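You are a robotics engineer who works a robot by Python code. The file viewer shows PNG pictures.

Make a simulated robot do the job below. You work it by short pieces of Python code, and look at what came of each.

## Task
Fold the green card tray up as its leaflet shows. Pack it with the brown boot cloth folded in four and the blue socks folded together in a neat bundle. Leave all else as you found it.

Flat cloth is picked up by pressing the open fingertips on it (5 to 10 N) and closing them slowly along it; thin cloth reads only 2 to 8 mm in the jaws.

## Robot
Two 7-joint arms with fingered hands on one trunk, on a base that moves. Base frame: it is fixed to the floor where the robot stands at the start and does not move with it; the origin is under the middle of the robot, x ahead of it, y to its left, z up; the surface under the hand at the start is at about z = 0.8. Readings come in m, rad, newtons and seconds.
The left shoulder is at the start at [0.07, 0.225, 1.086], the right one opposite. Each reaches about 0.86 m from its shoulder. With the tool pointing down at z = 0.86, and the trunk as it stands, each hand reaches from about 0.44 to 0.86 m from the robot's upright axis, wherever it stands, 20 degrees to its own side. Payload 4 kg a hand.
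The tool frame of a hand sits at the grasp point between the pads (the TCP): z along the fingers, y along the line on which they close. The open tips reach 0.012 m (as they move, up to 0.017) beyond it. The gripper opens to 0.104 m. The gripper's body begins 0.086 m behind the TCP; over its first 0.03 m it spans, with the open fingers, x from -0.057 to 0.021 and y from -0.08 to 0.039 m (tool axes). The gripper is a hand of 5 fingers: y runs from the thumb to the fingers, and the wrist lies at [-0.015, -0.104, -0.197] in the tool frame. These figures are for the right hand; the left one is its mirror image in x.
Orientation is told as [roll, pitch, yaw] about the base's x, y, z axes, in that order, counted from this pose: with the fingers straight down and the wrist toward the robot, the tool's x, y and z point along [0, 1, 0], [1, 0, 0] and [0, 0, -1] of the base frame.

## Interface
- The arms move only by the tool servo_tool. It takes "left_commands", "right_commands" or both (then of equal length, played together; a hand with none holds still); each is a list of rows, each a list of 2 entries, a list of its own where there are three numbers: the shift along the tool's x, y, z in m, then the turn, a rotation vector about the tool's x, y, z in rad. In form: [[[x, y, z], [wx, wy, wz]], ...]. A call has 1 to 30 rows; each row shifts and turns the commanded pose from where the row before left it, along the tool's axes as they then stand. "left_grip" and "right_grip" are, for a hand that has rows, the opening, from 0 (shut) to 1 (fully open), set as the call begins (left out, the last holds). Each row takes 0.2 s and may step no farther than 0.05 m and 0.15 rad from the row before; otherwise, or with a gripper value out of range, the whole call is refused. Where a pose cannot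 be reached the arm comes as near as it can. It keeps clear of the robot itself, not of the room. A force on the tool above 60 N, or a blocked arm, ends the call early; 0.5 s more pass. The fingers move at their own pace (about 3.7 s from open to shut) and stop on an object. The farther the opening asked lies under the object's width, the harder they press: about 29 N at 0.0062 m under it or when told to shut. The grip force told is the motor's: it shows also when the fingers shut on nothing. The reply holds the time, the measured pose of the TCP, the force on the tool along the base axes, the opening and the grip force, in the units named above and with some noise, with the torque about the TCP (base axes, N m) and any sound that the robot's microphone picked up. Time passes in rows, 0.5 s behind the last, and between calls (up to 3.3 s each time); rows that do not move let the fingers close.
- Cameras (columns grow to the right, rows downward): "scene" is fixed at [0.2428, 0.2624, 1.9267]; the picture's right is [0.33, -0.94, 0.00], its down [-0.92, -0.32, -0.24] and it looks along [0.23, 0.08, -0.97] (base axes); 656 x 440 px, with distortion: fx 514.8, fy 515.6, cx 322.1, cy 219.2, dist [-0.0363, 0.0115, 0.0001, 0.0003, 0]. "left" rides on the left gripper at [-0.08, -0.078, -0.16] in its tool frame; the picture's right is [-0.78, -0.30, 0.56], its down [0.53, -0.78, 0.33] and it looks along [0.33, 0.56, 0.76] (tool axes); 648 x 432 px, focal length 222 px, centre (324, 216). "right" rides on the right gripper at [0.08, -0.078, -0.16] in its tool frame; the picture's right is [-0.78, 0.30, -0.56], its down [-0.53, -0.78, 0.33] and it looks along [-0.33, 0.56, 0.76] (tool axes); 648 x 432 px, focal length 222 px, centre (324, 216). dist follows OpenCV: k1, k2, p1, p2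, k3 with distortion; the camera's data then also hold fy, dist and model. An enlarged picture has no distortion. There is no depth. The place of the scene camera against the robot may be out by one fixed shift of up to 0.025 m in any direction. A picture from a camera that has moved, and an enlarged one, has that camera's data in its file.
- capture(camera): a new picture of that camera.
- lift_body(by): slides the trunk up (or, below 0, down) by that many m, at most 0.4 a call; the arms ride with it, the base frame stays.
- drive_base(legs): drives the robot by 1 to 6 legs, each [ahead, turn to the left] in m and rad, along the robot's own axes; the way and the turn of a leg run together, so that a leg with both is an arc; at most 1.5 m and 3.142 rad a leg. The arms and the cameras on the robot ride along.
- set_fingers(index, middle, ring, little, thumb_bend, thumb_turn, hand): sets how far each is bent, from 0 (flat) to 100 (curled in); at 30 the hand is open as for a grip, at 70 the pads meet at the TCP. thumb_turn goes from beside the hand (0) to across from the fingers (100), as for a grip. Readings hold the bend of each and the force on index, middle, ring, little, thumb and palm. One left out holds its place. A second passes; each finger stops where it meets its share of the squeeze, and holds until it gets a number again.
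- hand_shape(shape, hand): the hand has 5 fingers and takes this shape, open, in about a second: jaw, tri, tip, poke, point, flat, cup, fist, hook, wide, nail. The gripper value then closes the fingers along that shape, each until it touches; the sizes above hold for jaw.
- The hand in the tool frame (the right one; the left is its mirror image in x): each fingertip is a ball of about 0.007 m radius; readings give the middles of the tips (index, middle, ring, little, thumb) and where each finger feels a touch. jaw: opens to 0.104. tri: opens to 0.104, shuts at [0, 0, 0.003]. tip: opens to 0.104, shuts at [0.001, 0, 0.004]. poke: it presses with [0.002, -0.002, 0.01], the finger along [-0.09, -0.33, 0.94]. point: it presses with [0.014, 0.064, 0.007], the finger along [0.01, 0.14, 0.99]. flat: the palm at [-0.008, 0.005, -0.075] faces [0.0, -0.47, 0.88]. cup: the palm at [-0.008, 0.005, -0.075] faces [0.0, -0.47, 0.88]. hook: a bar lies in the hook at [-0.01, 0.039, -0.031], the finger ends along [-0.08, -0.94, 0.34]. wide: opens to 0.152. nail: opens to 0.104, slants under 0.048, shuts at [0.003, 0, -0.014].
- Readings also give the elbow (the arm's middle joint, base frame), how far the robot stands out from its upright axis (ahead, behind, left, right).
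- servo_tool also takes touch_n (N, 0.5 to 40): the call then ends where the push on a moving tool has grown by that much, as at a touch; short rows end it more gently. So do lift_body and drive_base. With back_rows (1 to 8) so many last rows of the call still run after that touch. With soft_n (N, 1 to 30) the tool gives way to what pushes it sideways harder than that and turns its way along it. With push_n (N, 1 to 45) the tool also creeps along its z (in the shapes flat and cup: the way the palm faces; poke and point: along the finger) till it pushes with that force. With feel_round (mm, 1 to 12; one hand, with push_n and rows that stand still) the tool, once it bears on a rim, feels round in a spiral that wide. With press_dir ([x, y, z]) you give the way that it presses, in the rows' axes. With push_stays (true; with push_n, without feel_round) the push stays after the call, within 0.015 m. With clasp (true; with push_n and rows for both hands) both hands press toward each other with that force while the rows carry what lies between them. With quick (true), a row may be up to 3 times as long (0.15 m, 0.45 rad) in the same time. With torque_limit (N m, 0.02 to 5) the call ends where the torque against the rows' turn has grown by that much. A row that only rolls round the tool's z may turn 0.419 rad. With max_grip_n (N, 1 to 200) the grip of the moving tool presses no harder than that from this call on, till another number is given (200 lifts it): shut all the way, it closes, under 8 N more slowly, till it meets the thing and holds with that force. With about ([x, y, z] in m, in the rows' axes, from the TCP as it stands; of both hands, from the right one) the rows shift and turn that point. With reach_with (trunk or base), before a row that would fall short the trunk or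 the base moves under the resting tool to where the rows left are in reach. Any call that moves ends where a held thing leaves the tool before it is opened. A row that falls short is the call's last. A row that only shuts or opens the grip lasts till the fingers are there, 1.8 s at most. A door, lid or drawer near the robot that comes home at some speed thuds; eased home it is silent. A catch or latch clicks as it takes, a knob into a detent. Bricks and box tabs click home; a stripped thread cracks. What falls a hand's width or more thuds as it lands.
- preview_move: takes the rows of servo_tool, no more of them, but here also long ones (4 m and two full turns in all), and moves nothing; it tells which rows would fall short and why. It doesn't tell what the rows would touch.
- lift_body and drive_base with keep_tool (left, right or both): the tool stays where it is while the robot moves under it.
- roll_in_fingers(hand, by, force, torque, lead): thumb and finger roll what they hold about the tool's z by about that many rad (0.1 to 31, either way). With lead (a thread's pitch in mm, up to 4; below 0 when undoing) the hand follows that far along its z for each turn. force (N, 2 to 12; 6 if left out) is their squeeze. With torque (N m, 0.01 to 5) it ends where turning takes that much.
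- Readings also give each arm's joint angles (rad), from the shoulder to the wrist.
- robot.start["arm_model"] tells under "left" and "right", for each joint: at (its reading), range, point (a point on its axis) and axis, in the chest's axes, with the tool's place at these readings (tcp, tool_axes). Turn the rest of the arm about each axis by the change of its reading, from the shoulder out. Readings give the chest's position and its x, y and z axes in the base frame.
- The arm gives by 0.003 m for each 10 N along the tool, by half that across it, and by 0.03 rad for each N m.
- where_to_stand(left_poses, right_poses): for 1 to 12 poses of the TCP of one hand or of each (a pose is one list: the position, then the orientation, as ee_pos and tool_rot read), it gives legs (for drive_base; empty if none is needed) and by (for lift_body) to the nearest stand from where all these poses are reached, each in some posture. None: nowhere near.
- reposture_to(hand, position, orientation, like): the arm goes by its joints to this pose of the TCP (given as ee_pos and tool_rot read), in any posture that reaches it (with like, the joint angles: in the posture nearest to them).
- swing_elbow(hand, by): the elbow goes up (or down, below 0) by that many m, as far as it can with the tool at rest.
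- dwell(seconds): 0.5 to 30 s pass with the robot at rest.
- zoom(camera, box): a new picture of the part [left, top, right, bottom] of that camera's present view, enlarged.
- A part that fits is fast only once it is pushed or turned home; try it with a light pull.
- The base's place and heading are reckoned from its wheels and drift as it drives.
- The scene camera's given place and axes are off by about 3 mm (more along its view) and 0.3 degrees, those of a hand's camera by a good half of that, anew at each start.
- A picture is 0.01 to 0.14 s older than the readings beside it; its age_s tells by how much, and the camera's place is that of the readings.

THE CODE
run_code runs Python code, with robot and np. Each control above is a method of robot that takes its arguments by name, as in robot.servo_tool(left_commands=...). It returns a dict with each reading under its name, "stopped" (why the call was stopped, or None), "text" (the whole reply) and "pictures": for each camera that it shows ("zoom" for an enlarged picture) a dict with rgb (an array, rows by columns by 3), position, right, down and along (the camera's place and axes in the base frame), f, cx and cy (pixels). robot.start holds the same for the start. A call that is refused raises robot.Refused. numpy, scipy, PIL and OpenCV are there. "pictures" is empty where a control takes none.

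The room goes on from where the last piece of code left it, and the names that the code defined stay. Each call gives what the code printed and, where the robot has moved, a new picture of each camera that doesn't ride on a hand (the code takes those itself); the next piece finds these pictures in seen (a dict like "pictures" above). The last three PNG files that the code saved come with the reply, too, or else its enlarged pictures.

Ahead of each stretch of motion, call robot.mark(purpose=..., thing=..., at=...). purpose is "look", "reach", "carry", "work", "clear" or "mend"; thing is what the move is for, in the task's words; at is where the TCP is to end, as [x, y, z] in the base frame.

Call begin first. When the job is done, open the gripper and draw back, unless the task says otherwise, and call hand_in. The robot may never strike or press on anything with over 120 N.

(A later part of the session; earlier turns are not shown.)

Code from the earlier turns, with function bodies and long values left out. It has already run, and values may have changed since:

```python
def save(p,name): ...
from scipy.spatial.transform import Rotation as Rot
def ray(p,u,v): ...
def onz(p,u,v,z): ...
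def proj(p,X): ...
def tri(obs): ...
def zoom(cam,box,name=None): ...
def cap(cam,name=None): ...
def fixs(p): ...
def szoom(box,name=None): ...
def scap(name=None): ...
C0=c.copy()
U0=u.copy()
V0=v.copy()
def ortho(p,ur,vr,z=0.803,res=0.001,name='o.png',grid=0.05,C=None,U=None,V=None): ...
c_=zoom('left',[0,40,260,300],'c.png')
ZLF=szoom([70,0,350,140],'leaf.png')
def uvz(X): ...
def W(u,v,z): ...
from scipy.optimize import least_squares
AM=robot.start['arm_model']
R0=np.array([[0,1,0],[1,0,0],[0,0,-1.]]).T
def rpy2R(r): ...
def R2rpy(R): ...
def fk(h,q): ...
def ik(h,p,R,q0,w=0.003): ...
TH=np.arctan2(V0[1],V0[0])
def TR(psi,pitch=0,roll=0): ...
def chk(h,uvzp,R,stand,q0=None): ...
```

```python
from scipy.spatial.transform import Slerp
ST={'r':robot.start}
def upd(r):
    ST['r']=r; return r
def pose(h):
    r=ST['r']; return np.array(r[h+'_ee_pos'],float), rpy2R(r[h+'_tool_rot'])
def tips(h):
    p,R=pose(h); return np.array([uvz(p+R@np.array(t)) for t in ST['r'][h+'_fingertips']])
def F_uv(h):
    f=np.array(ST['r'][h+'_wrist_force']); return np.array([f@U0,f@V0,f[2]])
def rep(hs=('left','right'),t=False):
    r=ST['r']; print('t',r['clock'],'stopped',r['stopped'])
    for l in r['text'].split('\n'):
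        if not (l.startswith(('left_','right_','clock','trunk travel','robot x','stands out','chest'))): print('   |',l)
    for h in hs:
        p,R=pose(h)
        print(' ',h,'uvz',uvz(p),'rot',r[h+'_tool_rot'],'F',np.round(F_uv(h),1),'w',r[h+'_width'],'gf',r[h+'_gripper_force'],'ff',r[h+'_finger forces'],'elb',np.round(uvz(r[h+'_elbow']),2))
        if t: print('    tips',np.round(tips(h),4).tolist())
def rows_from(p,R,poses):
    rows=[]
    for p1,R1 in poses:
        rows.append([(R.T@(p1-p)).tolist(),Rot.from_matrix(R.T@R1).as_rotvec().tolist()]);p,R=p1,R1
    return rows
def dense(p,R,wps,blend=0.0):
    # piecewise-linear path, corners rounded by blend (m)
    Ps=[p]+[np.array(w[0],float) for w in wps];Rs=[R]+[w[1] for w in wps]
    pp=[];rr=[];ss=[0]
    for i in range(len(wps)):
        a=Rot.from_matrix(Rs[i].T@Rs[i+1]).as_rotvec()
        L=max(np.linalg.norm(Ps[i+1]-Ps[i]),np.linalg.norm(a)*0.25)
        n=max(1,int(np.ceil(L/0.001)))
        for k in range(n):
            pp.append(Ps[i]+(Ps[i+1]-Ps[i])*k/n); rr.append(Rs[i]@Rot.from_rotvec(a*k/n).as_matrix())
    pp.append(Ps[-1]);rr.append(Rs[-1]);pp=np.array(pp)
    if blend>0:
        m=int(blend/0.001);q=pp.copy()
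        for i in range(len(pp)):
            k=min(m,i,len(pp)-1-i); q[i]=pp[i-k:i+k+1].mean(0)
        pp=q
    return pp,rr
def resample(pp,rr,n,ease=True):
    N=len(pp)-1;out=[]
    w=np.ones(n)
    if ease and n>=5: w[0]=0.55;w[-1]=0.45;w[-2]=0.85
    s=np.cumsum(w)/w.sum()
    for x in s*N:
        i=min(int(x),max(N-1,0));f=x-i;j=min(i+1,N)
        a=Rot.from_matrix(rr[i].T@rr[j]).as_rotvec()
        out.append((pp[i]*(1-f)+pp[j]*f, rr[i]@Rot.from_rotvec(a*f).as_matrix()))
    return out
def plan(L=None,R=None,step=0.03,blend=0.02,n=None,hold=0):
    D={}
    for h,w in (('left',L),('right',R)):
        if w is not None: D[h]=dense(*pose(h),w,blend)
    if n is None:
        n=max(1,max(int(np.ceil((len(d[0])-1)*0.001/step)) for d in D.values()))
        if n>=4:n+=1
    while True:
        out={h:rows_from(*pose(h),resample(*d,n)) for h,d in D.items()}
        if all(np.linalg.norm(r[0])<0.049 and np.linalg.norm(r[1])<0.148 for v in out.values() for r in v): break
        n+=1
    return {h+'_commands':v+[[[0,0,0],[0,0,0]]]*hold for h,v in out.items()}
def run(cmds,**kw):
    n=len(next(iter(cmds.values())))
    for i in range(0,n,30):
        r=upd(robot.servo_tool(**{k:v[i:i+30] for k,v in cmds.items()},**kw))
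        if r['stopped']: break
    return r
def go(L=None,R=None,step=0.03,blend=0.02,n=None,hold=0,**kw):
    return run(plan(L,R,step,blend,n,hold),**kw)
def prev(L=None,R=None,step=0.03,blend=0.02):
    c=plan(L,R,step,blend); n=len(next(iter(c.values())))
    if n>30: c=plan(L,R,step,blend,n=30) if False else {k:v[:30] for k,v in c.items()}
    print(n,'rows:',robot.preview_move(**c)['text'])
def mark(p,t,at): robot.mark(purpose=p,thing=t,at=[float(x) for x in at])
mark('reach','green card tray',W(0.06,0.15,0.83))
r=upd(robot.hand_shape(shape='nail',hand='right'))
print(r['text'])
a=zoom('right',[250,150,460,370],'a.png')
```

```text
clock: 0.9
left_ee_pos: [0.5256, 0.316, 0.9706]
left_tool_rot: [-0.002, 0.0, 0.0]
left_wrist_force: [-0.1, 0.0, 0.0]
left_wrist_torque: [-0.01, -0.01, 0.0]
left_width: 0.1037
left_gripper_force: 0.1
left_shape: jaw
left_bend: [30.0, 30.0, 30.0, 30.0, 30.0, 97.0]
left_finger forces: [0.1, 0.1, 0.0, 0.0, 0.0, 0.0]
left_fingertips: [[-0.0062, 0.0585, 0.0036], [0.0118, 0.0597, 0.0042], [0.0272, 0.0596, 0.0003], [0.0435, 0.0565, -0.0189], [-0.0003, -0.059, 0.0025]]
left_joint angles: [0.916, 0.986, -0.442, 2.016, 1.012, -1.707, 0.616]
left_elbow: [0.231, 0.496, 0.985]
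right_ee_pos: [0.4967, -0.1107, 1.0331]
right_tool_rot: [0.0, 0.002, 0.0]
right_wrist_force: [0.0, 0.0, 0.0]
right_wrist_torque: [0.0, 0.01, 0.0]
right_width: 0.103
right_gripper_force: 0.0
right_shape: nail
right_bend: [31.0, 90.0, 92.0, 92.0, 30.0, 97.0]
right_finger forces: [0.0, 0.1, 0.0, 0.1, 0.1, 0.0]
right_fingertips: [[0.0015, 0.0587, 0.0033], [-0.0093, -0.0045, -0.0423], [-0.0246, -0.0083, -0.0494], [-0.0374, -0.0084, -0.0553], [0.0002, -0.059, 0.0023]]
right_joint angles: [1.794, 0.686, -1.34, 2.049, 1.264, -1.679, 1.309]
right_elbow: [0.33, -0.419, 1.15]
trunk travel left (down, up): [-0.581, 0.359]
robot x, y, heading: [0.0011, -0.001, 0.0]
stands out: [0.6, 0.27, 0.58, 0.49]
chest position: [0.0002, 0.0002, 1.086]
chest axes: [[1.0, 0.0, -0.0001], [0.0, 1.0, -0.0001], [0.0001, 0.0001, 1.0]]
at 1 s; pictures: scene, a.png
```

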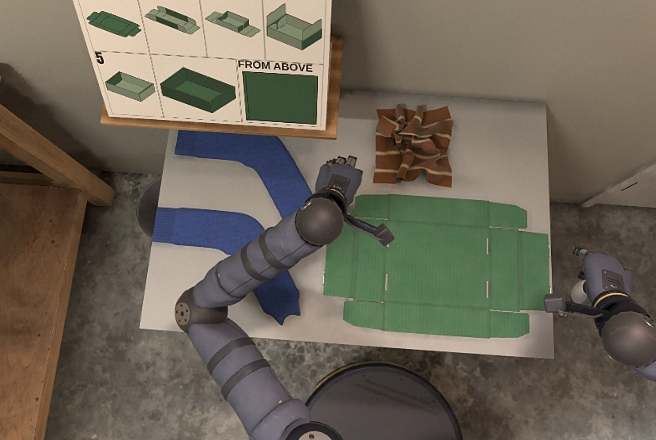

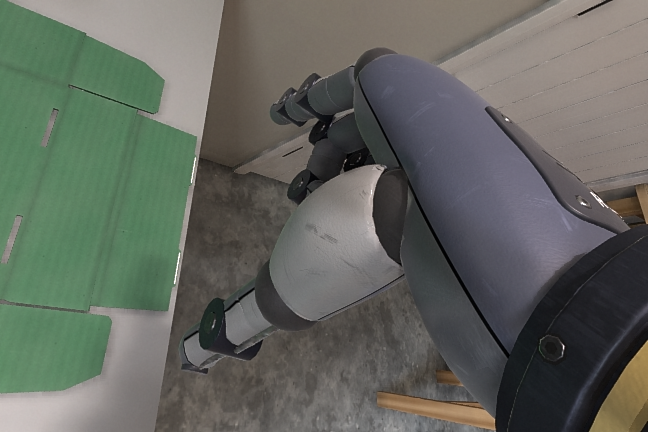

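```python
Lw=[(W(-0.07,-0.017,0.87),TR(-90)),(W(-0.07,-0.017,0.83),TR(-90))]
Rw=[(W(0.07,0.135,0.87),TR(0)),(W(0.07,0.14,0.84),TR(0))]
c=plan(Lw,Rw)
print(len(c['left_commands']))
print(robot.preview_move(**c))
c=plan(None,Rw+[(W(0.07,0.14,0.805),TR(0)),(W(0.07,0.05,0.87),TR(0)),(W(0.07,-0.13,0.87),TR(0)),(W(0.07,-0.14,0.805),TR(0))],step=0.04)
print(robot.preview_move(**c)['text'])
```

```text
14
{'stopped': None, 'text': 'every row is in reach\nleft fingertips at the last pose, as now bent (base frame): [[0.473, 0.089, 0.827], [0.49, 0.092, 0.826], [0.506, 0.095, 0.83], [0.52, 0.102, 0.849], [0.448, 0.203, 0.828]]\nright fingertips at the last pose, as now bent (base frame): [[0.708, 0.068, 0.837], [0.651, 0.042, 0.882], [0.651, 0.026, 0.89], [0.653, 0.014, 0.896], [0.596, 0.037, 0.838]]', 'every row is in reach': '', 'left fingertips at the last pose, as now bent (base frame)': [[0.473, 0.089, 0.827], [0.49, 0.092, 0.826], [0.506, 0.095, 0.83], [0.52, 0.102, 0.849], [0.448, 0.203, 0.828]], 'right fingertips at the last pose, as now bent (base frame)': [[0.708, 0.068, 0.837], [0.651, 0.042, 0.882], [0.651, 0.026, 0.89], [0.653, 0.014, 0.896], [0.596, 0.037, 0.838]], 'pictures': {}}
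every row is in reach
right fingertips at the last pose, as now bent (base frame): [[0.438, -0.005, 0.802], [0.381, -0.031, 0.847], [0.381, -0.048, 0.855], [0.383, -0.059, 0.861], [0.325, -0.037, 0.803]]
at 1 s; pictures: scene
```

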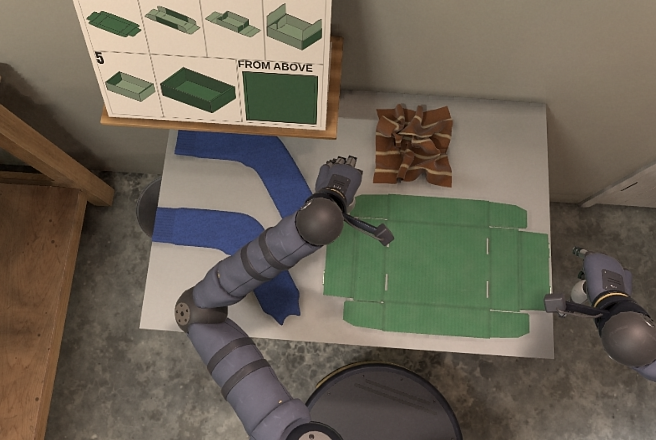

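```python
mark('reach','green card tray',W(-0.07,-0.017,0.825))
Lw=[(W(-0.07,-0.017,0.87),TR(-90)),(W(-0.07,-0.017,0.825),TR(-90))]
Rw=[(W(0.07,0.135,0.87),TR(0)),(W(0.07,0.145,0.83),TR(0))]
go(Lw,Rw,right_grip=0.3); rep(t=True)
print(ST['r']['right_fingertips'],ST['r']['right_bend'])
a=zoom('right',[250,170,400,320],'a.png')
b=cap('left','b.png')
c_=cap('right','c.png')
```

```text
t 4.2 stopped None
   | left joints allow a turn about the tool's z of: [2.094, -1.571]
   | right joints allow a turn about the tool's z of: [1.222, -1.396]
  left uvz [-0.0701 -0.0165  0.8245] rot [0.003, 0.003, -1.306] F [-0.3 -0.  -0.4] w 0.1037 gf 0.1 ff [0.0, 0.0, 0.1, 0.0, 0.1, 0.1] elb [-0.42 -0.16  0.91]
    tips [[-0.0117, -0.0227, 0.8207], [-0.0105, -0.0047, 0.8202], [-0.0106, 0.0112, 0.8246], [-0.0136, 0.0269, 0.8434], [-0.1292, -0.0168, 0.8222]]
  right uvz [0.0701 0.1453 0.8297] rot [0.0, -0.002, 0.26] F [ 0.7 -1.4  1.4] w 0.0317 gf 0.1 ff [0.0, 0.0, 0.0, 0.1, 0.1, 0.0] elb [ 0.3  -0.19  1.05]
    tips [[0.0679, 0.1686, 0.8439], [0.0792, 0.1405, 0.8766], [0.0954, 0.1379, 0.8845], [0.1067, 0.1372, 0.8918], [0.0681, 0.1208, 0.8446]]
[[0.0023, 0.0233, -0.0142], [-0.0092, -0.0047, -0.0469], [-0.0254, -0.0072, -0.0548], [-0.0367, -0.0078, -0.0621], [0.0018, -0.0245, -0.0149]] [70.0, 93.0, 95.0, 96.0, 50.0, 100.0]
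at 4 s; pictures: scene, a.png, b.png, c.png
```

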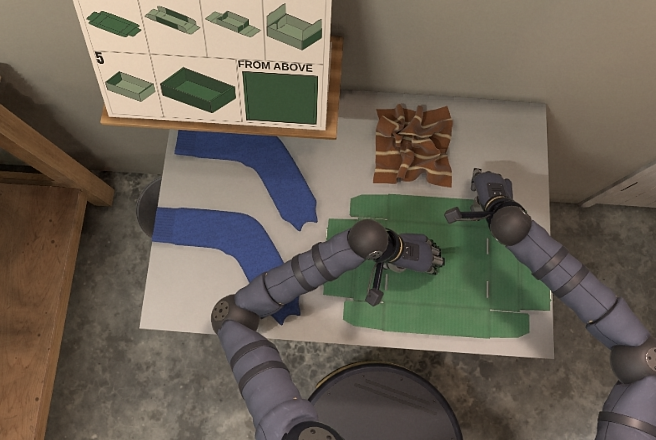

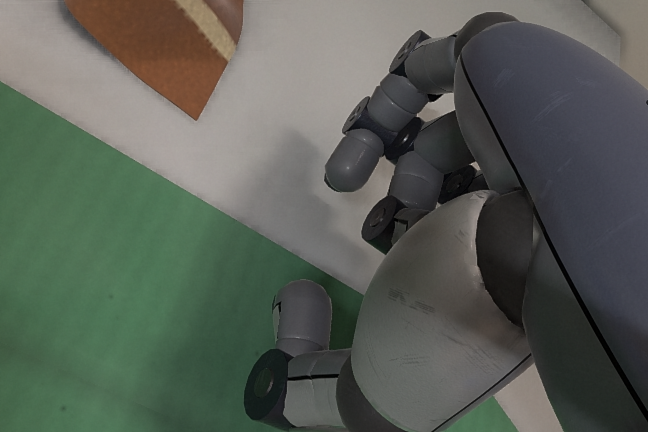

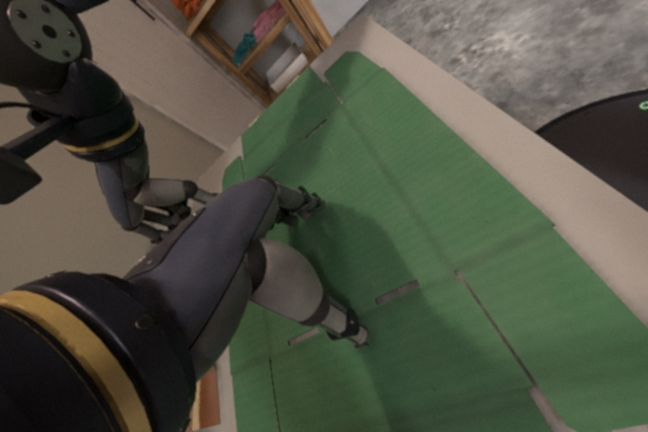

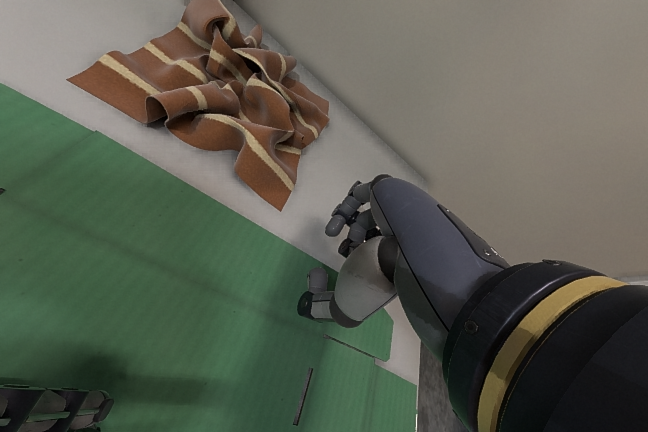

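```python
a=zoom('left',[120,160,240,260],'a.png')
b=zoom('right',[310,200,370,260],'b.png')
pr=cap('right')
ortho(pr,(-0.15,0.25),(0.0,0.25),z=0.803,res=0.0005,name='o.png')
```

```text
at 4 s; pictures: a.png, b.png, o.png
```

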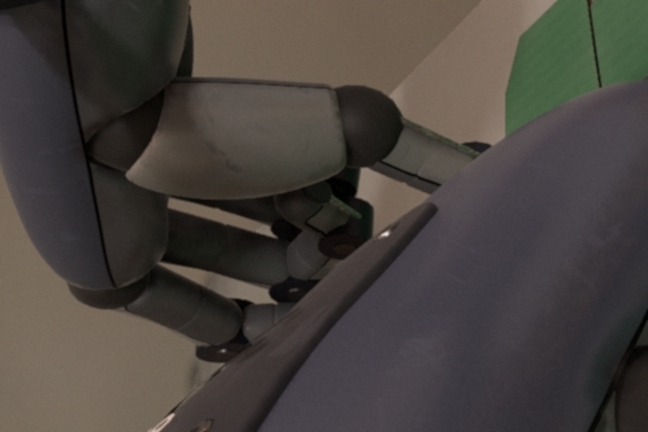

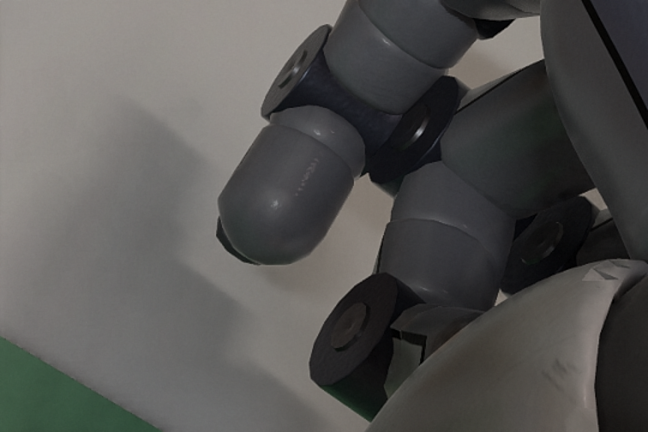

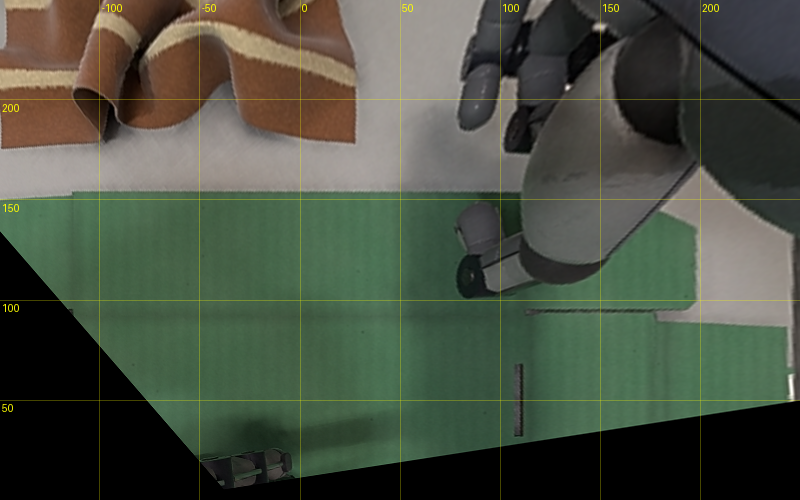

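```python
Z0=[[0,0,0],[0,0,0]]
mark('work','green card tray',W(-0.07,-0.017,0.813))
upd(robot.servo_tool(left_commands=[[[0,0,0.007],[0,0,0]]]+[Z0]*5,push_n=9,push_stays=True)); rep(['left'],t=True)
def tipat(h,loc,uvzp,R): return (W(*uvzp)-R@np.array(loc),R)
IDX=np.array([0.0023,0.0233,-0.0142]);THB=np.array([0.0018,-0.0245,-0.0149])
mark('reach','green card tray',tipat('right',IDX,(0.068,0.168,0.81),TR(0,-8))[0])
go(None,[tipat('right',IDX,(0.068,0.168,0.818),TR(0,-8))],step=0.012); rep(['right'],t=True)
upd(robot.servo_tool(right_commands=[Z0]*6,push_n=3,press_dir=(pose('right')[1].T@np.array([0,0,-1.])).tolist())); rep(t=True)
a=zoom('right',[290,190,380,280],'a.png')
b=zoom('left',[120,160,240,260],'b.png')
```

```text
t 5.7 stopped None
   | left joints allow a turn about the tool's z of: [2.094, -1.571]
  left uvz [-0.0699 -0.0167  0.8139] rot [0.005, -0.011, -1.304] F [-2.4  0.1  8.8] w 0.1037 gf 0.1 ff [0.1, 6.9, 0.0, 0.1, 0.0, 0.0] elb [-0.42 -0.16  0.9 ]
    tips [[-0.0113, -0.0228, 0.8109], [-0.0102, -0.0047, 0.8104], [-0.0105, 0.0107, 0.815], [-0.0137, 0.0268, 0.8336], [-0.1288, -0.017, 0.8107]]
t 7.1 stopped None
   | right joints allow a turn about the tool's z of: [0.873, -1.047]
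  right uvz [0.0703 0.1432 0.8068] rot [-0.002, 0.141, 0.272] F [ 1.1 -1.2  1.7] w 0.0317 gf 0.1 ff [0.0, 0.0, 0.0, 0.1, 0.0, 0.1] elb [ 0.27 -0.18  1.04]
    tips [[0.0678, 0.1682, 0.8176], [0.0794, 0.1452, 0.8539], [0.0956, 0.1439, 0.8621], [0.1069, 0.1444, 0.8695], [0.0686, 0.121, 0.825]]
t 8.5 stopped None
   | right joints allow a turn about the tool's z of: [0.873, -1.047]
  left uvz [-0.0702 -0.0166  0.8138] rot [0.005, -0.012, -1.304] F [-3.   1.   9.2] w 0.1037 gf 0.0 ff [0.0, 7.5, 0.0, 0.1, 0.0, 0.0] elb [-0.42 -0.16  0.9 ]
    tips [[-0.0116, -0.0227, 0.8109], [-0.0104, -0.0047, 0.8104], [-0.0108, 0.0108, 0.8149], [-0.014, 0.0269, 0.8336], [-0.1291, -0.017, 0.8106]]
  right uvz [0.0699 0.1431 0.8054] rot [-0.003, 0.14, 0.272] F [-0.9 -1.7  1.3] w 0.0317 gf 0.1 ff [0.1, 0.1, 0.0, 0.1, 0.1, 0.1] elb [ 0.27 -0.18  1.04]
    tips [[0.0674, 0.1681, 0.8162], [0.0789, 0.1451, 0.8525], [0.0951, 0.1438, 0.8607], [0.1064, 0.1443, 0.8681], [0.0682, 0.1209, 0.8236]]
at 9 s; pictures: scene, a.png, b.png
```

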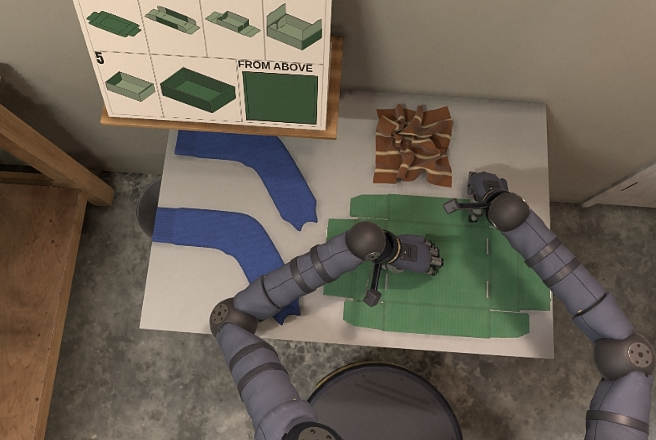

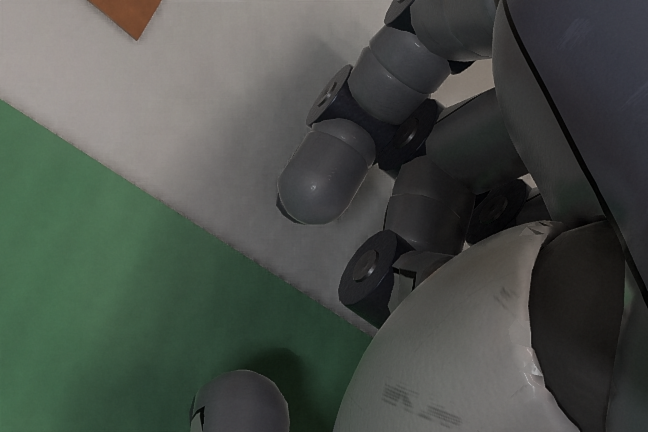

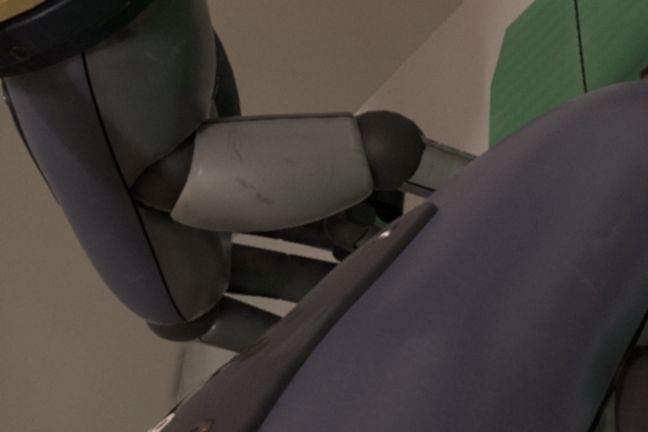

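```python
def rel(h,d,n=1,hold=0,**kw):
    # d in table axes (u,v,z), relative to the commanded pose
    p,R=pose(h); dw=d[0]*U0+d[1]*V0+np.array([0,0,d[2]])
    rows=[[(R.T@dw/n).tolist(),[0,0,0]]]*n+[Z0]*hold
    return upd(robot.servo_tool(**{h+'_commands':rows},**kw))
def ff(h): return np.array(ST['r'][h+'_finger forces'])
rel('right',(0,0,-0.005),2); print(tips('right')[0],ff('right'),F_uv('right'))
for i in range(4):
    if ff('right').max()>1.0 or F_uv('right')[2]>4: break
    rel('right',(0,0,-0.0015),1); print(tips('right')[0],ff('right'),F_uv('right'))
rep(t=True)
a=zoom('right',[290,190,380,280],'a.png')
```

```text
[0.0676 0.1686 0.811 ] [0.1 0.  0.  0.  0.  0. ] [-0.28   -0.6493  0.2   ]
[0.0679 0.1682 0.8091] [0.  0.  0.  0.1 0.1 0. ] [-0.7363 -0.4218  1.3   ]
[0.0675 0.1676 0.8078] [0. 0. 0. 0. 0. 0.] [-1.438  -0.3348  0.6   ]
[0.0683 0.1676 0.8066] [2.9 0.  0.  0.1 0.1 0.1] [-0.0595 -1.7454  5.6   ]
t 12.0 stopped None
   | right joints allow a turn about the tool's z of: [0.873, -1.047]
  left uvz [-0.0698 -0.0168  0.8135] rot [0.005, -0.016, -1.306] F [-1.3  0.5  7.9] w 0.104 gf 0.0 ff [0.0, 6.8, 0.1, 0.0, 0.2, 0.1] elb [-0.42 -0.16  0.9 ]
    tips [[-0.0113, -0.023, 0.8108], [-0.0103, -0.0052, 0.8106], [-0.0104, 0.0105, 0.8149], [-0.0136, 0.0266, 0.8335], [-0.1288, -0.0171, 0.8101]]
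  right uvz [0.0705 0.1436 0.7955] rot [-0.002, 0.138, 0.271] F [-0.1 -1.7  5.6] w 0.0317 gf 0.0 ff [2.9, 0.0, 0.0, 0.1, 0.1, 0.1] elb [ 0.27 -0.18  1.03]
    tips [[0.0683, 0.1676, 0.8066], [0.0796, 0.1455, 0.8426], [0.0958, 0.1442, 0.8508], [0.1071, 0.1447, 0.8582], [0.0688, 0.1214, 0.8136]]
at 12 s; pictures: scene, a.png
```

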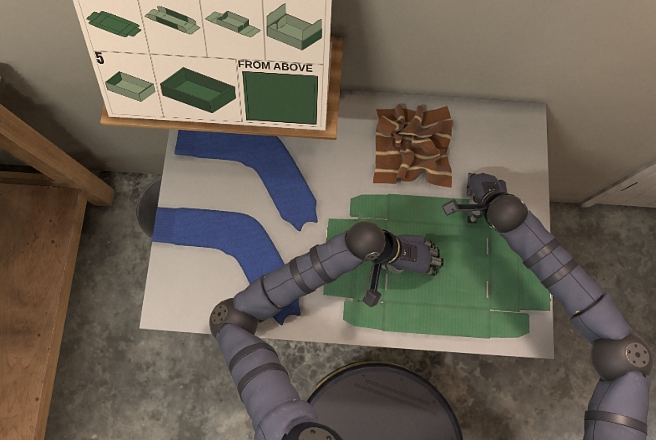

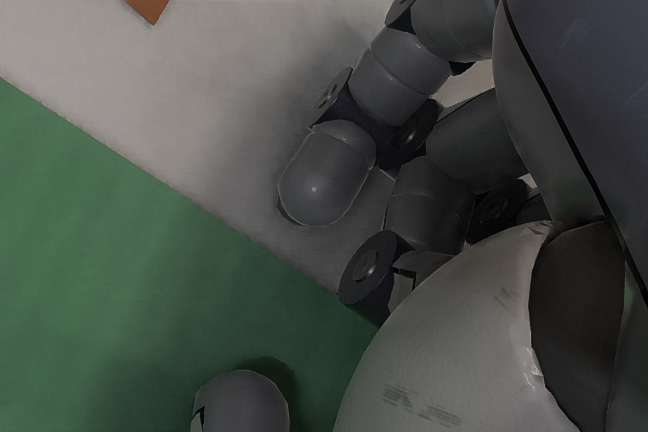

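```python
mark('work','green card tray',W(0.07,0.13,0.7955))
rel('right',(0,-0.009,0),3); print(tips('right')[0],ff('right'),F_uv('right'),F_uv('left'))
a=zoom('right',[290,190,380,280],'a.png')
if ff('right')[0]<6:
    rel('right',(0,-0.003,0),1); print(tips('right')[0],ff('right'),F_uv('right'),F_uv('left'))
rep(t=True)
b=zoom('right',[290,190,380,280],'b.png')
```

```text
[0.0678 0.1605 0.8066] [3.4 0.  0.  0.  0.  0. ] [-1.1069  1.6477  2.6   ] [-1.7109  0.5682  8.5   ]
[0.0681 0.1582 0.8067] [5.  0.1 0.  0.  0.1 0.1] [-1.6788  3.3573  3.4   ] [-1.5     0.2001  8.8   ]
t 13.5 stopped None
   | right joints allow a turn about the tool's z of: [1.047, -1.222]
  left uvz [-0.0696 -0.0165  0.8134] rot [0.005, -0.016, -1.304] F [-1.5  0.2  8.8] w 0.1037 gf 0.0 ff [0.0, 7.7, 0.1, 0.1, 0.2, 0.0] elb [-0.42 -0.16  0.9 ]
    tips [[-0.0111, -0.0226, 0.8107], [-0.0101, -0.0048, 0.8105], [-0.0103, 0.0109, 0.8148], [-0.0135, 0.027, 0.8334], [-0.1286, -0.0169, 0.81]]
  right uvz [0.0701 0.133  0.7969] rot [-0.002, 0.136, 0.274] F [-1.7  3.4  3.4] w 0.0324 gf 0.0 ff [5.0, 0.1, 0.0, 0.0, 0.1, 0.1] elb [ 0.28 -0.18  1.03]
    tips [[0.0681, 0.1582, 0.8067], [0.0792, 0.1348, 0.844], [0.0954, 0.1335, 0.8522], [0.1067, 0.134, 0.8596], [0.0685, 0.1107, 0.815]]
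at 14 s; pictures: scene, a.png, b.png
```

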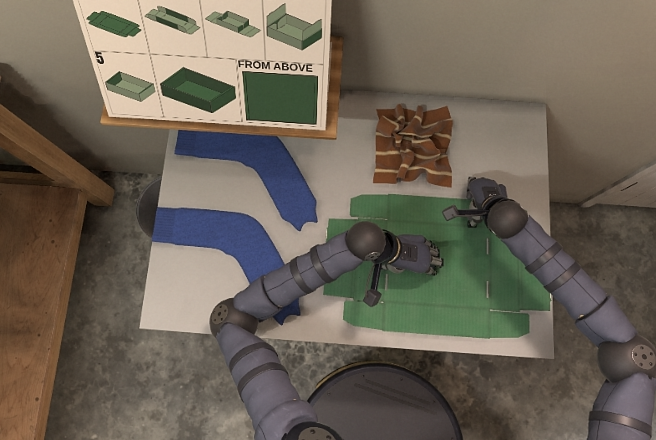

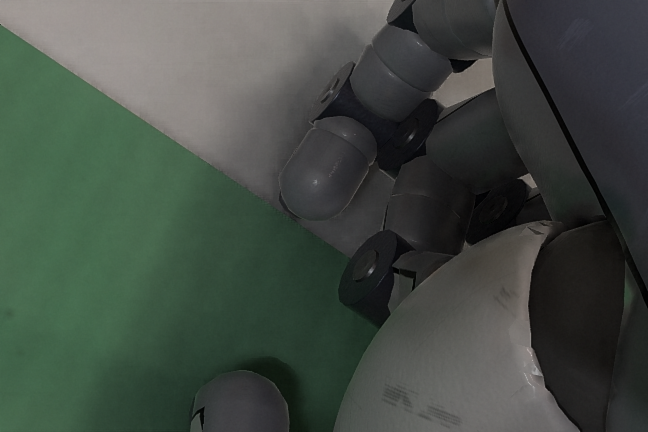

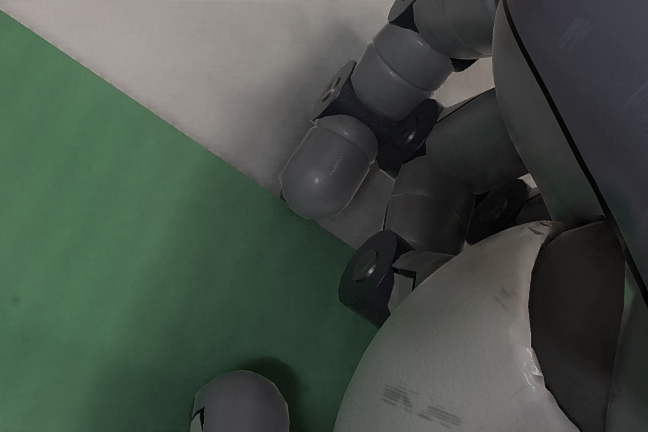

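```python
rel('right',(0,-0.002,0.010),4); print(tips('right')[0],ff('right'),F_uv('right'),F_uv('left'))
a=zoom('right',[290,190,380,280],'a.png')
b=cap('right','b.png')
```

```text
[0.0679 0.1501 0.817 ] [0.  0.  0.  0.  0.  0.1] [-0.473  -0.5969 -0.3   ] [-2.1993 -1.9933  9.4   ]
at 15 s; pictures: scene, a.png, b.png
```

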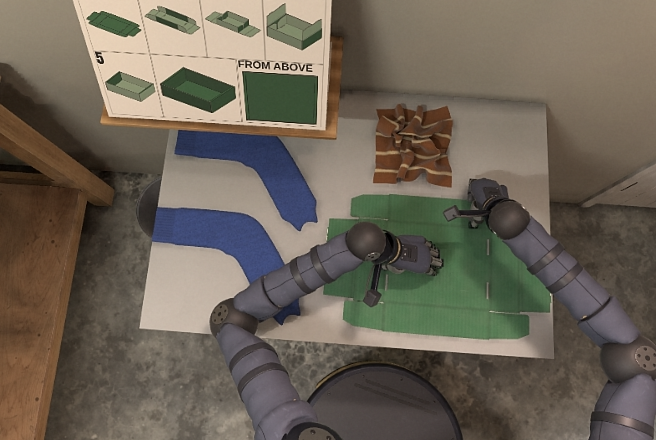

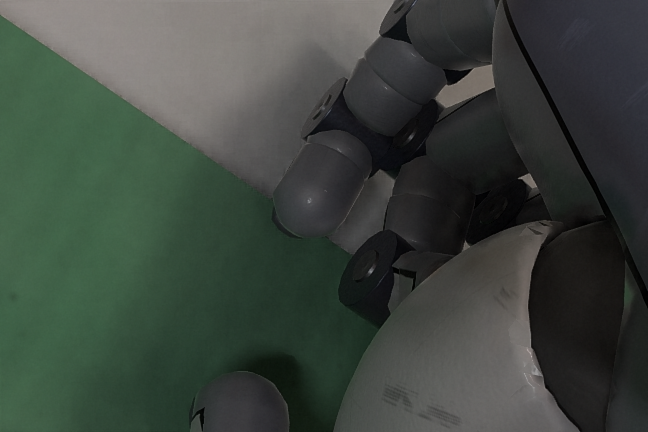

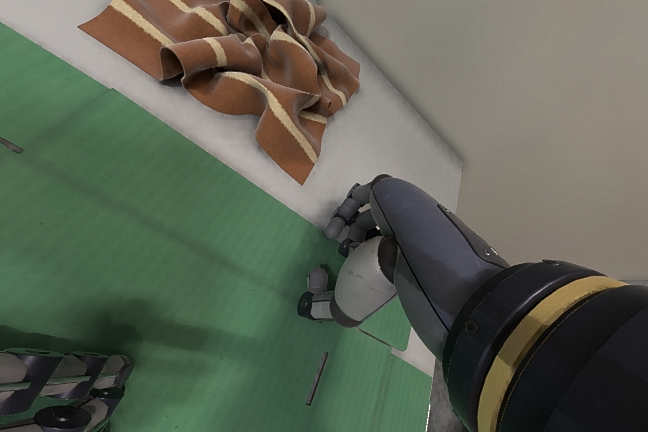

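```python
def tool_on_x(p,h,u,v,x):
    o,d=ray(p,u,v);P_,R_=pose(h);o=R_.T@(o-P_);d=R_.T@d
    return o+d*(x-o[0])/d[0]
a=zoom('right',[290,170,400,330],'a.png')
print(ST['r']['left_wrist_torque'],ST['r']['left_wrist_force'])
Z=szoom([300,150,580,370])
ortho(Z,(-0.28,0.32),(-0.22,0.2),res=0.0006)
pr=cap('right')
print(ST['r']['right_fingertips'], proj(a,[pose('right')[0]+pose('right')[1]@np.array(t) for t in ST['r']['right_fingertips']]))
```

```text
[-0.39, -0.34, -0.23] [-2.5, 1.6, 9.4]
[[0.0024, 0.0191, -0.0152], [-0.0092, -0.0047, -0.0469], [-0.0254, -0.0072, -0.0548], [-0.0367, -0.0078, -0.0621], [0.0018, -0.0245, -0.0149]] [[292.6458 168.0556]
 [372.955  231.3204]
 [437.3836 263.52  ]
 [489.6055 281.4119]
 [250.9311 297.9661]]
at 15 s; pictures: a.png, o.png
```

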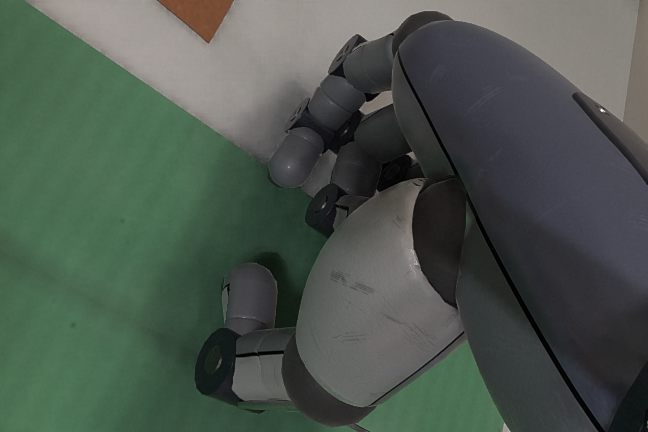

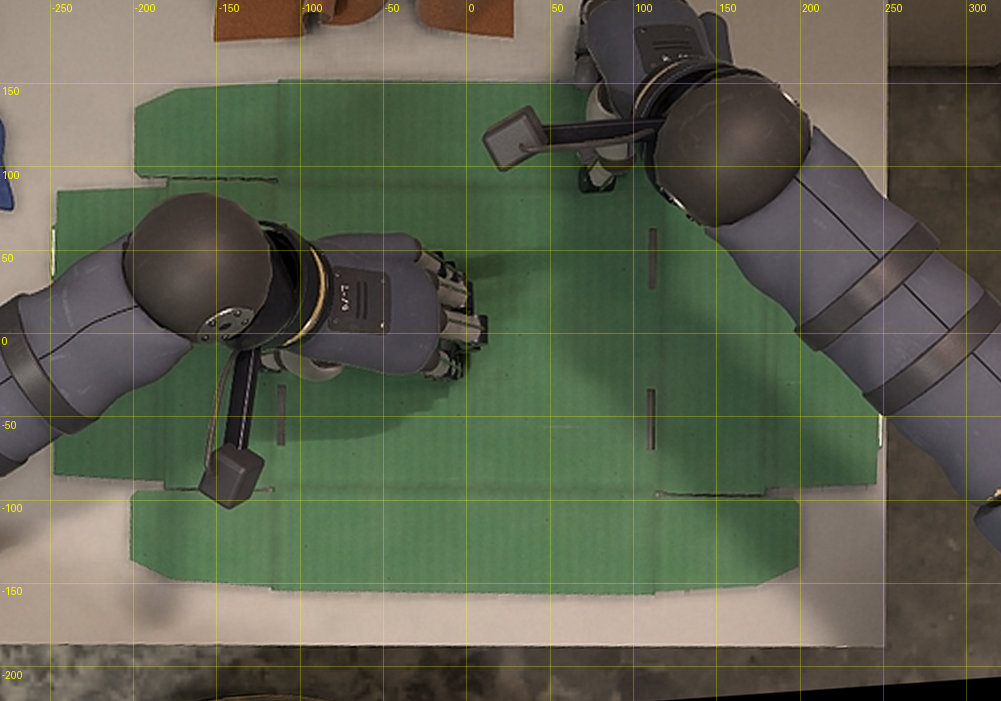

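```python
for k,(u_,v_,x) in {'mid DIP':(320,208,-0.001),'mid PIP':(348,130,-0.001),'idx DIP':(297,113,0.011),'idx PIP':(345,53,0.013),'thumb IP':(215,360,0.011),'idx tip':(293,165,0.0024)}.items():
    print(k,tool_on_x(a,'right',u_,v_,x))
print(ST['r']['text'])
```

```text
mid DIP [-0.001   0.0017 -0.032 ]
mid PIP [-0.001   0.0286 -0.035 ]
idx DIP [ 0.011   0.0325 -0.0225]
idx PIP [ 0.013   0.0448 -0.0438]
thumb IP [ 0.011  -0.0459 -0.0247]
idx tip [ 0.0024  0.0204 -0.0148]
clock: 14.8
left_ee_pos: [0.4637, 0.1453, 0.8136]
left_tool_rot: [0.005, -0.016, -1.307]
left_wrist_force: [-2.5, 1.6, 9.4]
left_still pressing with: 9
left_wrist_torque: [-0.39, -0.34, -0.23]
left_width: 0.104
left_gripper_force: 0.0
left_shape: jaw
left_bend: [30.0, 30.0, 30.0, 30.0, 30.0, 97.0]
left_finger forces: [0.1, 8.1, 0.0, 0.0, 0.0, 0.1]
left_fingertips: [[-0.0062, 0.0585, 0.0036], [0.0113, 0.0599, 0.0042], [0.0273, 0.0594, -0.0003], [0.0435, 0.0565, -0.0189], [-0.0003, -0.059, 0.0025]]
left_touch: [-, [0.0097, 0.0621, 0.0107], -, -, -]
left_joint angles: [0.656, 0.771, -0.627, 1.965, 1.367, -1.37, -0.492]
left_elbow: [0.232, 0.447, 0.902]
right_ee_pos: [0.6419, 0.0487, 0.8046]
right_tool_rot: [-0.004, 0.14, 0.272]
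right_wrist_force: [-0.7, 0.3, -0.3]
right_wrist_torque: [-0.12, -0.1, -0.08]
right_width: 0.0295
right_gripper_force: 0.1
right_shape: nail
right_bend: [72.0, 93.0, 95.0, 96.0, 50.0, 100.0]
right_finger forces: [0.0, 0.0, 0.0, 0.0, 0.0, 0.1]
right_fingertips: [[0.0024, 0.0191, -0.0152], [-0.0092, -0.0047, -0.0469], [-0.0254, -0.0072, -0.0548], [-0.0367, -0.0078, -0.0621], [0.0018, -0.0245, -0.0149]]
right_joint angles: [1.417, 0.105, -1.55, 1.129, 1.058, -1.155, 0.843]
right_elbow: [0.396, -0.24, 1.036]
right joints allow a turn about the tool's z of: [1.047, -1.222]
trunk travel left (down, up): [-0.581, 0.359]
robot x, y, heading: [0.0011, -0.001, 0.0]
stands out: [0.71, 0.27, 0.53, 0.31]
chest position: [-0.0011, 0.0001, 1.0855]
chest axes: [[1.0, -0.0001, 0.0011], [0.0001, 1.0, 0.0], [-0.0011, 0.0, 1.0]]
at 15 s; pictures: none, as the robot has not moved
```

```python
IDXw=np.array([0.0023,0.030,-0.014]);THBw=np.array([0.0018,-0.031,-0.0145])
dv=-0.03
seq=[tipat('right',IDXw,(0.09,0.15,0.835),TR(0,-10)),tipat('right',IDXw,(0.265,0.175+dv,0.83),TR(0,-25)),tipat('right',IDXw,(0.265,0.172+dv,0.789),TR(0,-25)),tipat('right',IDXw,(0.265,0.14+dv,0.789),TR(0,-25)),
     tipat('right',IDXw,(0.265,0.08+dv,0.85),TR(0,0))]
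prev(None,seq)
seq2=[tipat('right',THBw,(0.265,-0.17+dv,0.87),TR(10,20)),tipat('right',THBw,(0.265,-0.172+dv,0.789),TR(10,25)),tipat('right',THBw,(0.265,-0.14+dv,0.789),TR(10,25)),tipat('right',THBw,(0.265,-0.08+dv,0.85),TR(10,0))]
prev(None,seq2,step=0.04)
prev([(pose('left')[0]+0.158*U0+dv*V0,pose('left')[1])],seq[:2])
```

```text
15 rows: every row is in reach
right fingertips at the last pose, as now bent (base frame): [[0.606, -0.163, 0.851], [0.587, -0.18, 0.883], [0.588, -0.196, 0.891], [0.59, -0.207, 0.898], [0.565, -0.174, 0.851]]
17 rows: right hand would fall short: row 10 (row 10: joint 4 at its end (1 is at the shoulder); short by 0.024 m and 0.035 rad; another posture of the arm reaches the last pose; with reach_with the robot looks for a place from which the rows are in reach)
right fingertips at the last pose, as now bent (base frame): [[0.507, -0.18, 0.851], [0.491, -0.2, 0.883], [0.495, -0.216, 0.891], [0.499, -0.226, 0.898], [0.468, -0.198, 0.851]]
8 rows: every row is in reach
left fingertips at the last pose, as now bent (base frame): [[0.486, -0.072, 0.804], [0.503, -0.069, 0.803], [0.519, -0.065, 0.807], [0.533, -0.058, 0.826], [0.462, 0.043, 0.805]]
right fingertips at the last pose, as now bent (base frame): [[0.699, -0.138, 0.836], [0.695, -0.15, 0.874], [0.7, -0.166, 0.883], [0.705, -0.176, 0.889], [0.662, -0.148, 0.854]]
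at 15 s; pictures: scene
```

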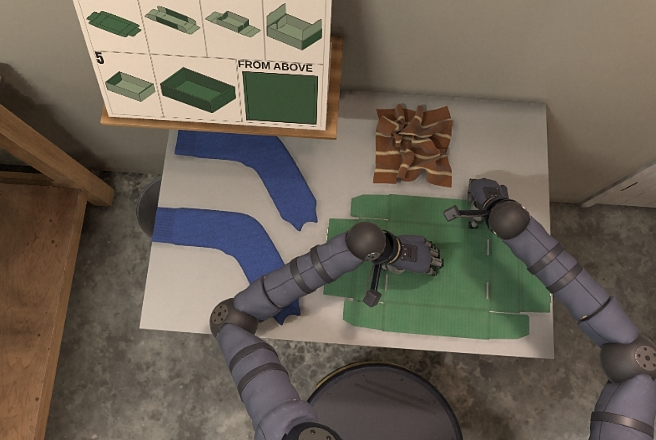

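```python
seq2=[tipat('right',THBw,(0.265,-0.17+dv,0.87),TR(30,20)),tipat('right',THBw,(0.275,-0.172+dv,0.789),TR(30,25)),tipat('right',THBw,(0.265,-0.14+dv,0.789),TR(30,25)),tipat('right',THBw,(0.265,-0.08+dv,0.85),TR(10,0))]
prev(None,seq2,step=0.04)
mark('work','green card tray',pose('left')[0])
upd(robot.servo_tool(left_commands=[[[0,0,0],[-0.015,0,0]]]*2+[Z0]*3,push_n=13,push_stays=True)); rep(['left'],t=True)
print(ST['r']['left_touch'],ST['r']['left_wrist_torque'])
```

```text
18 rows: every row is in reach
right fingertips at the last pose, as now bent (base frame): [[0.507, -0.18, 0.851], [0.491, -0.2, 0.883], [0.495, -0.216, 0.891], [0.499, -0.226, 0.898], [0.469, -0.198, 0.851]]
t 15.9 stopped None
   | left joints allow a turn about the tool's z of: [2.269, -1.745]
  left uvz [-0.0692 -0.0176  0.8125] rot [0.005, -0.037, -1.309] F [-0.6 -1.2 11.8] w 0.104 gf 0.2 ff [0.1, 6.8, 0.0, 0.0, 4.8, 0.1] elb [-0.42 -0.16  0.9 ]
    tips [[-0.0106, -0.024, 0.811], [-0.01, -0.0069, 0.8102], [-0.0098, 0.0095, 0.8151], [-0.0133, 0.0256, 0.8337], [-0.1281, -0.0168, 0.8087]]
[None, [0.0095, 0.0622, 0.0117], None, None, [0.0003, -0.0597, 0.0071]] [-0.15, 0.06, -0.3]
at 16 s; pictures: scene
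```

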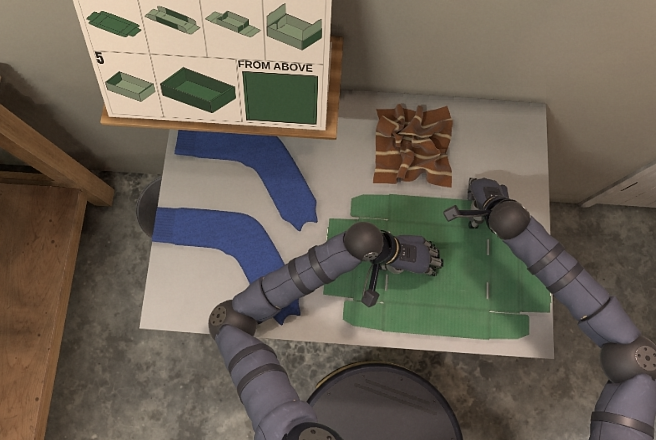

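```python
mark('reach','green card tray',seq[1][0])
go(None,seq[:2],right_grip=0.44,step=0.035); rep(['right'],t=True); print(ST['r']['right_fingertips'])
p,R=pose('left'); tgt=p+0.158*U0+dv*V0
mark('work','green card tray',tgt)
Rz=lambda d: Rot.from_euler('z',np.radians(d)).as_matrix()
go([(tgt,Rz(1.0)@R)],None,step=0.018,hold=1,push_n=11,push_stays=True); rep(t=True)
pr=cap('right','r.png')
ortho(pr,(0.0,0.45),(-0.1,0.2),res=0.0005,name='o.png')
Z=szoom([340,150,656,400])
ortho(Z,(-0.15,0.45),(-0.25,0.2),res=0.0006,name='o2.png')
```

```text
t 17.8 stopped None
   | right joints allow a turn about the tool's z of: [1.047, -0.524]
  right uvz [0.2676 0.1113 0.83  ] rot [0.005, 0.436, 0.265] F [-0.9 -2.   0.5] w 0.0443 gf 0.0 ff [0.0, 0.1, 0.1, 0.0, 0.0, 0.0] elb [ 0.34 -0.2   1.05]
    tips [[0.2668, 0.1444, 0.8296], [0.2771, 0.1268, 0.8745], [0.2933, 0.1278, 0.8826], [0.3047, 0.1303, 0.8894], [0.2658, 0.0892, 0.8563]]
[[0.0009, 0.0302, -0.0136], [-0.0092, -0.0047, -0.0469], [-0.0254, -0.0072, -0.0548], [-0.0367, -0.0078, -0.0621], [0.0019, -0.0311, -0.0145]]
t 20.3 stopped None
   | left joints allow a turn about the tool's z of: [2.967, -1.571]
  left uvz [ 0.0866 -0.0455  0.8129] rot [0.005, -0.031, -1.292] F [-3.4  1.   9.7] w 0.0943 gf 0.0 ff [0.0, 5.4, 0.0, 0.1, 4.8, 0.0] elb [-0.29 -0.12  0.88]
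    tips [[0.1453, -0.0509, 0.8111], [0.1461, -0.0339, 0.8111], [0.1456, -0.0174, 0.8152], [0.1419, -0.0013, 0.8338], [0.0286, -0.0456, 0.8103]]
  right uvz [0.2669 0.1116 0.8297] rot [0.004, 0.436, 0.263] F [-0.5 -2.1  0. ] w 0.0443 gf 0.1 ff [0.0, 0.1, 0.0, 0.1, 0.0, 0.1] elb [ 0.34 -0.2   1.05]
    tips [[0.2661, 0.1447, 0.8293], [0.2763, 0.1271, 0.8742], [0.2925, 0.1281, 0.8823], [0.3039, 0.1306, 0.8892], [0.265, 0.0895, 0.856]]
at 21 s; pictures: scene, r.png, o.png, o2.png
```

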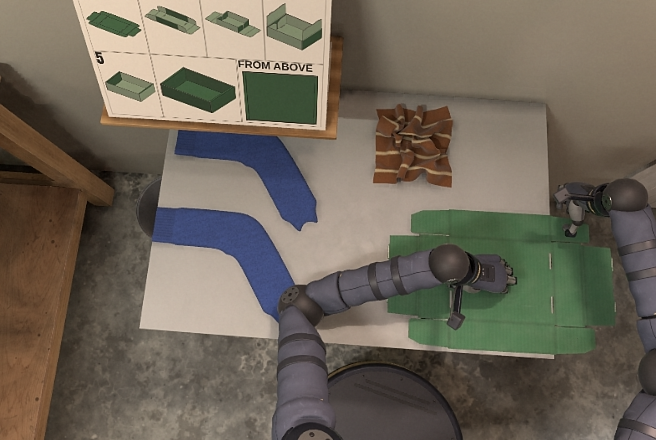

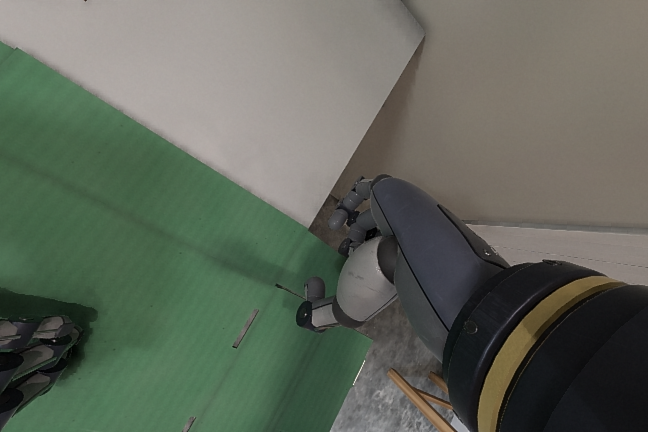

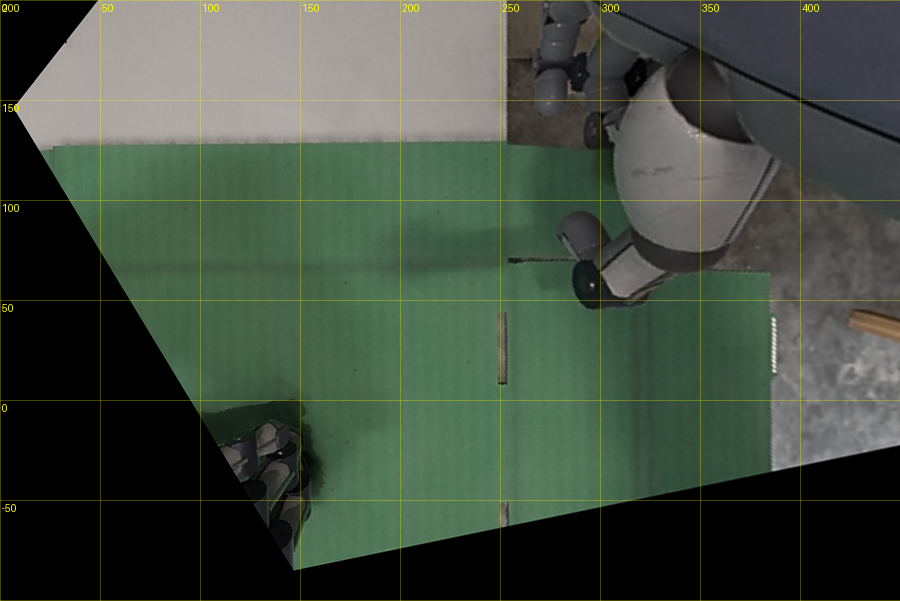

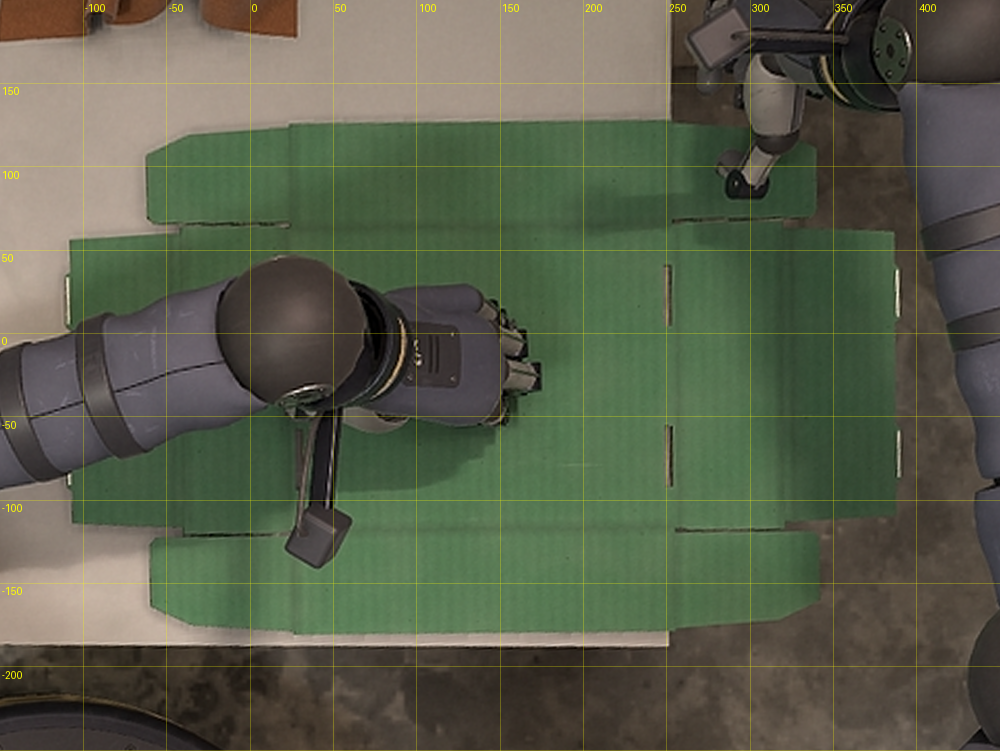

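```python
p,R=pose('left'); tgt=p+0.023*U0
mark('work','green card tray',tgt)
go([(tgt,Rz(-0.5)@R)],None,n=4,hold=2,push_n=14,push_stays=True); rep(['left'],t=True)
pr=cap('right','r.png')
ortho(pr,(0.0,0.45),(-0.1,0.2),res=0.0005,name='o.png')
```

```text
t 22.4 stopped None
   | left joints allow a turn about the tool's z of: [2.793, -1.571]
  left uvz [ 0.1089 -0.0456  0.8125] rot [0.007, -0.031, -1.292] F [-6.6  0.  14.1] w 0.0958 gf 0.1 ff [0.0, 6.2, 0.1, 0.1, 7.4, 0.0] elb [-0.27 -0.12  0.88]
    tips [[0.1675, -0.051, 0.8107], [0.1683, -0.034, 0.8107], [0.1679, -0.0175, 0.8148], [0.1642, -0.0015, 0.8334], [0.0502, -0.0474, 0.8099]]
at 23 s; pictures: scene, r.png, o.png
```

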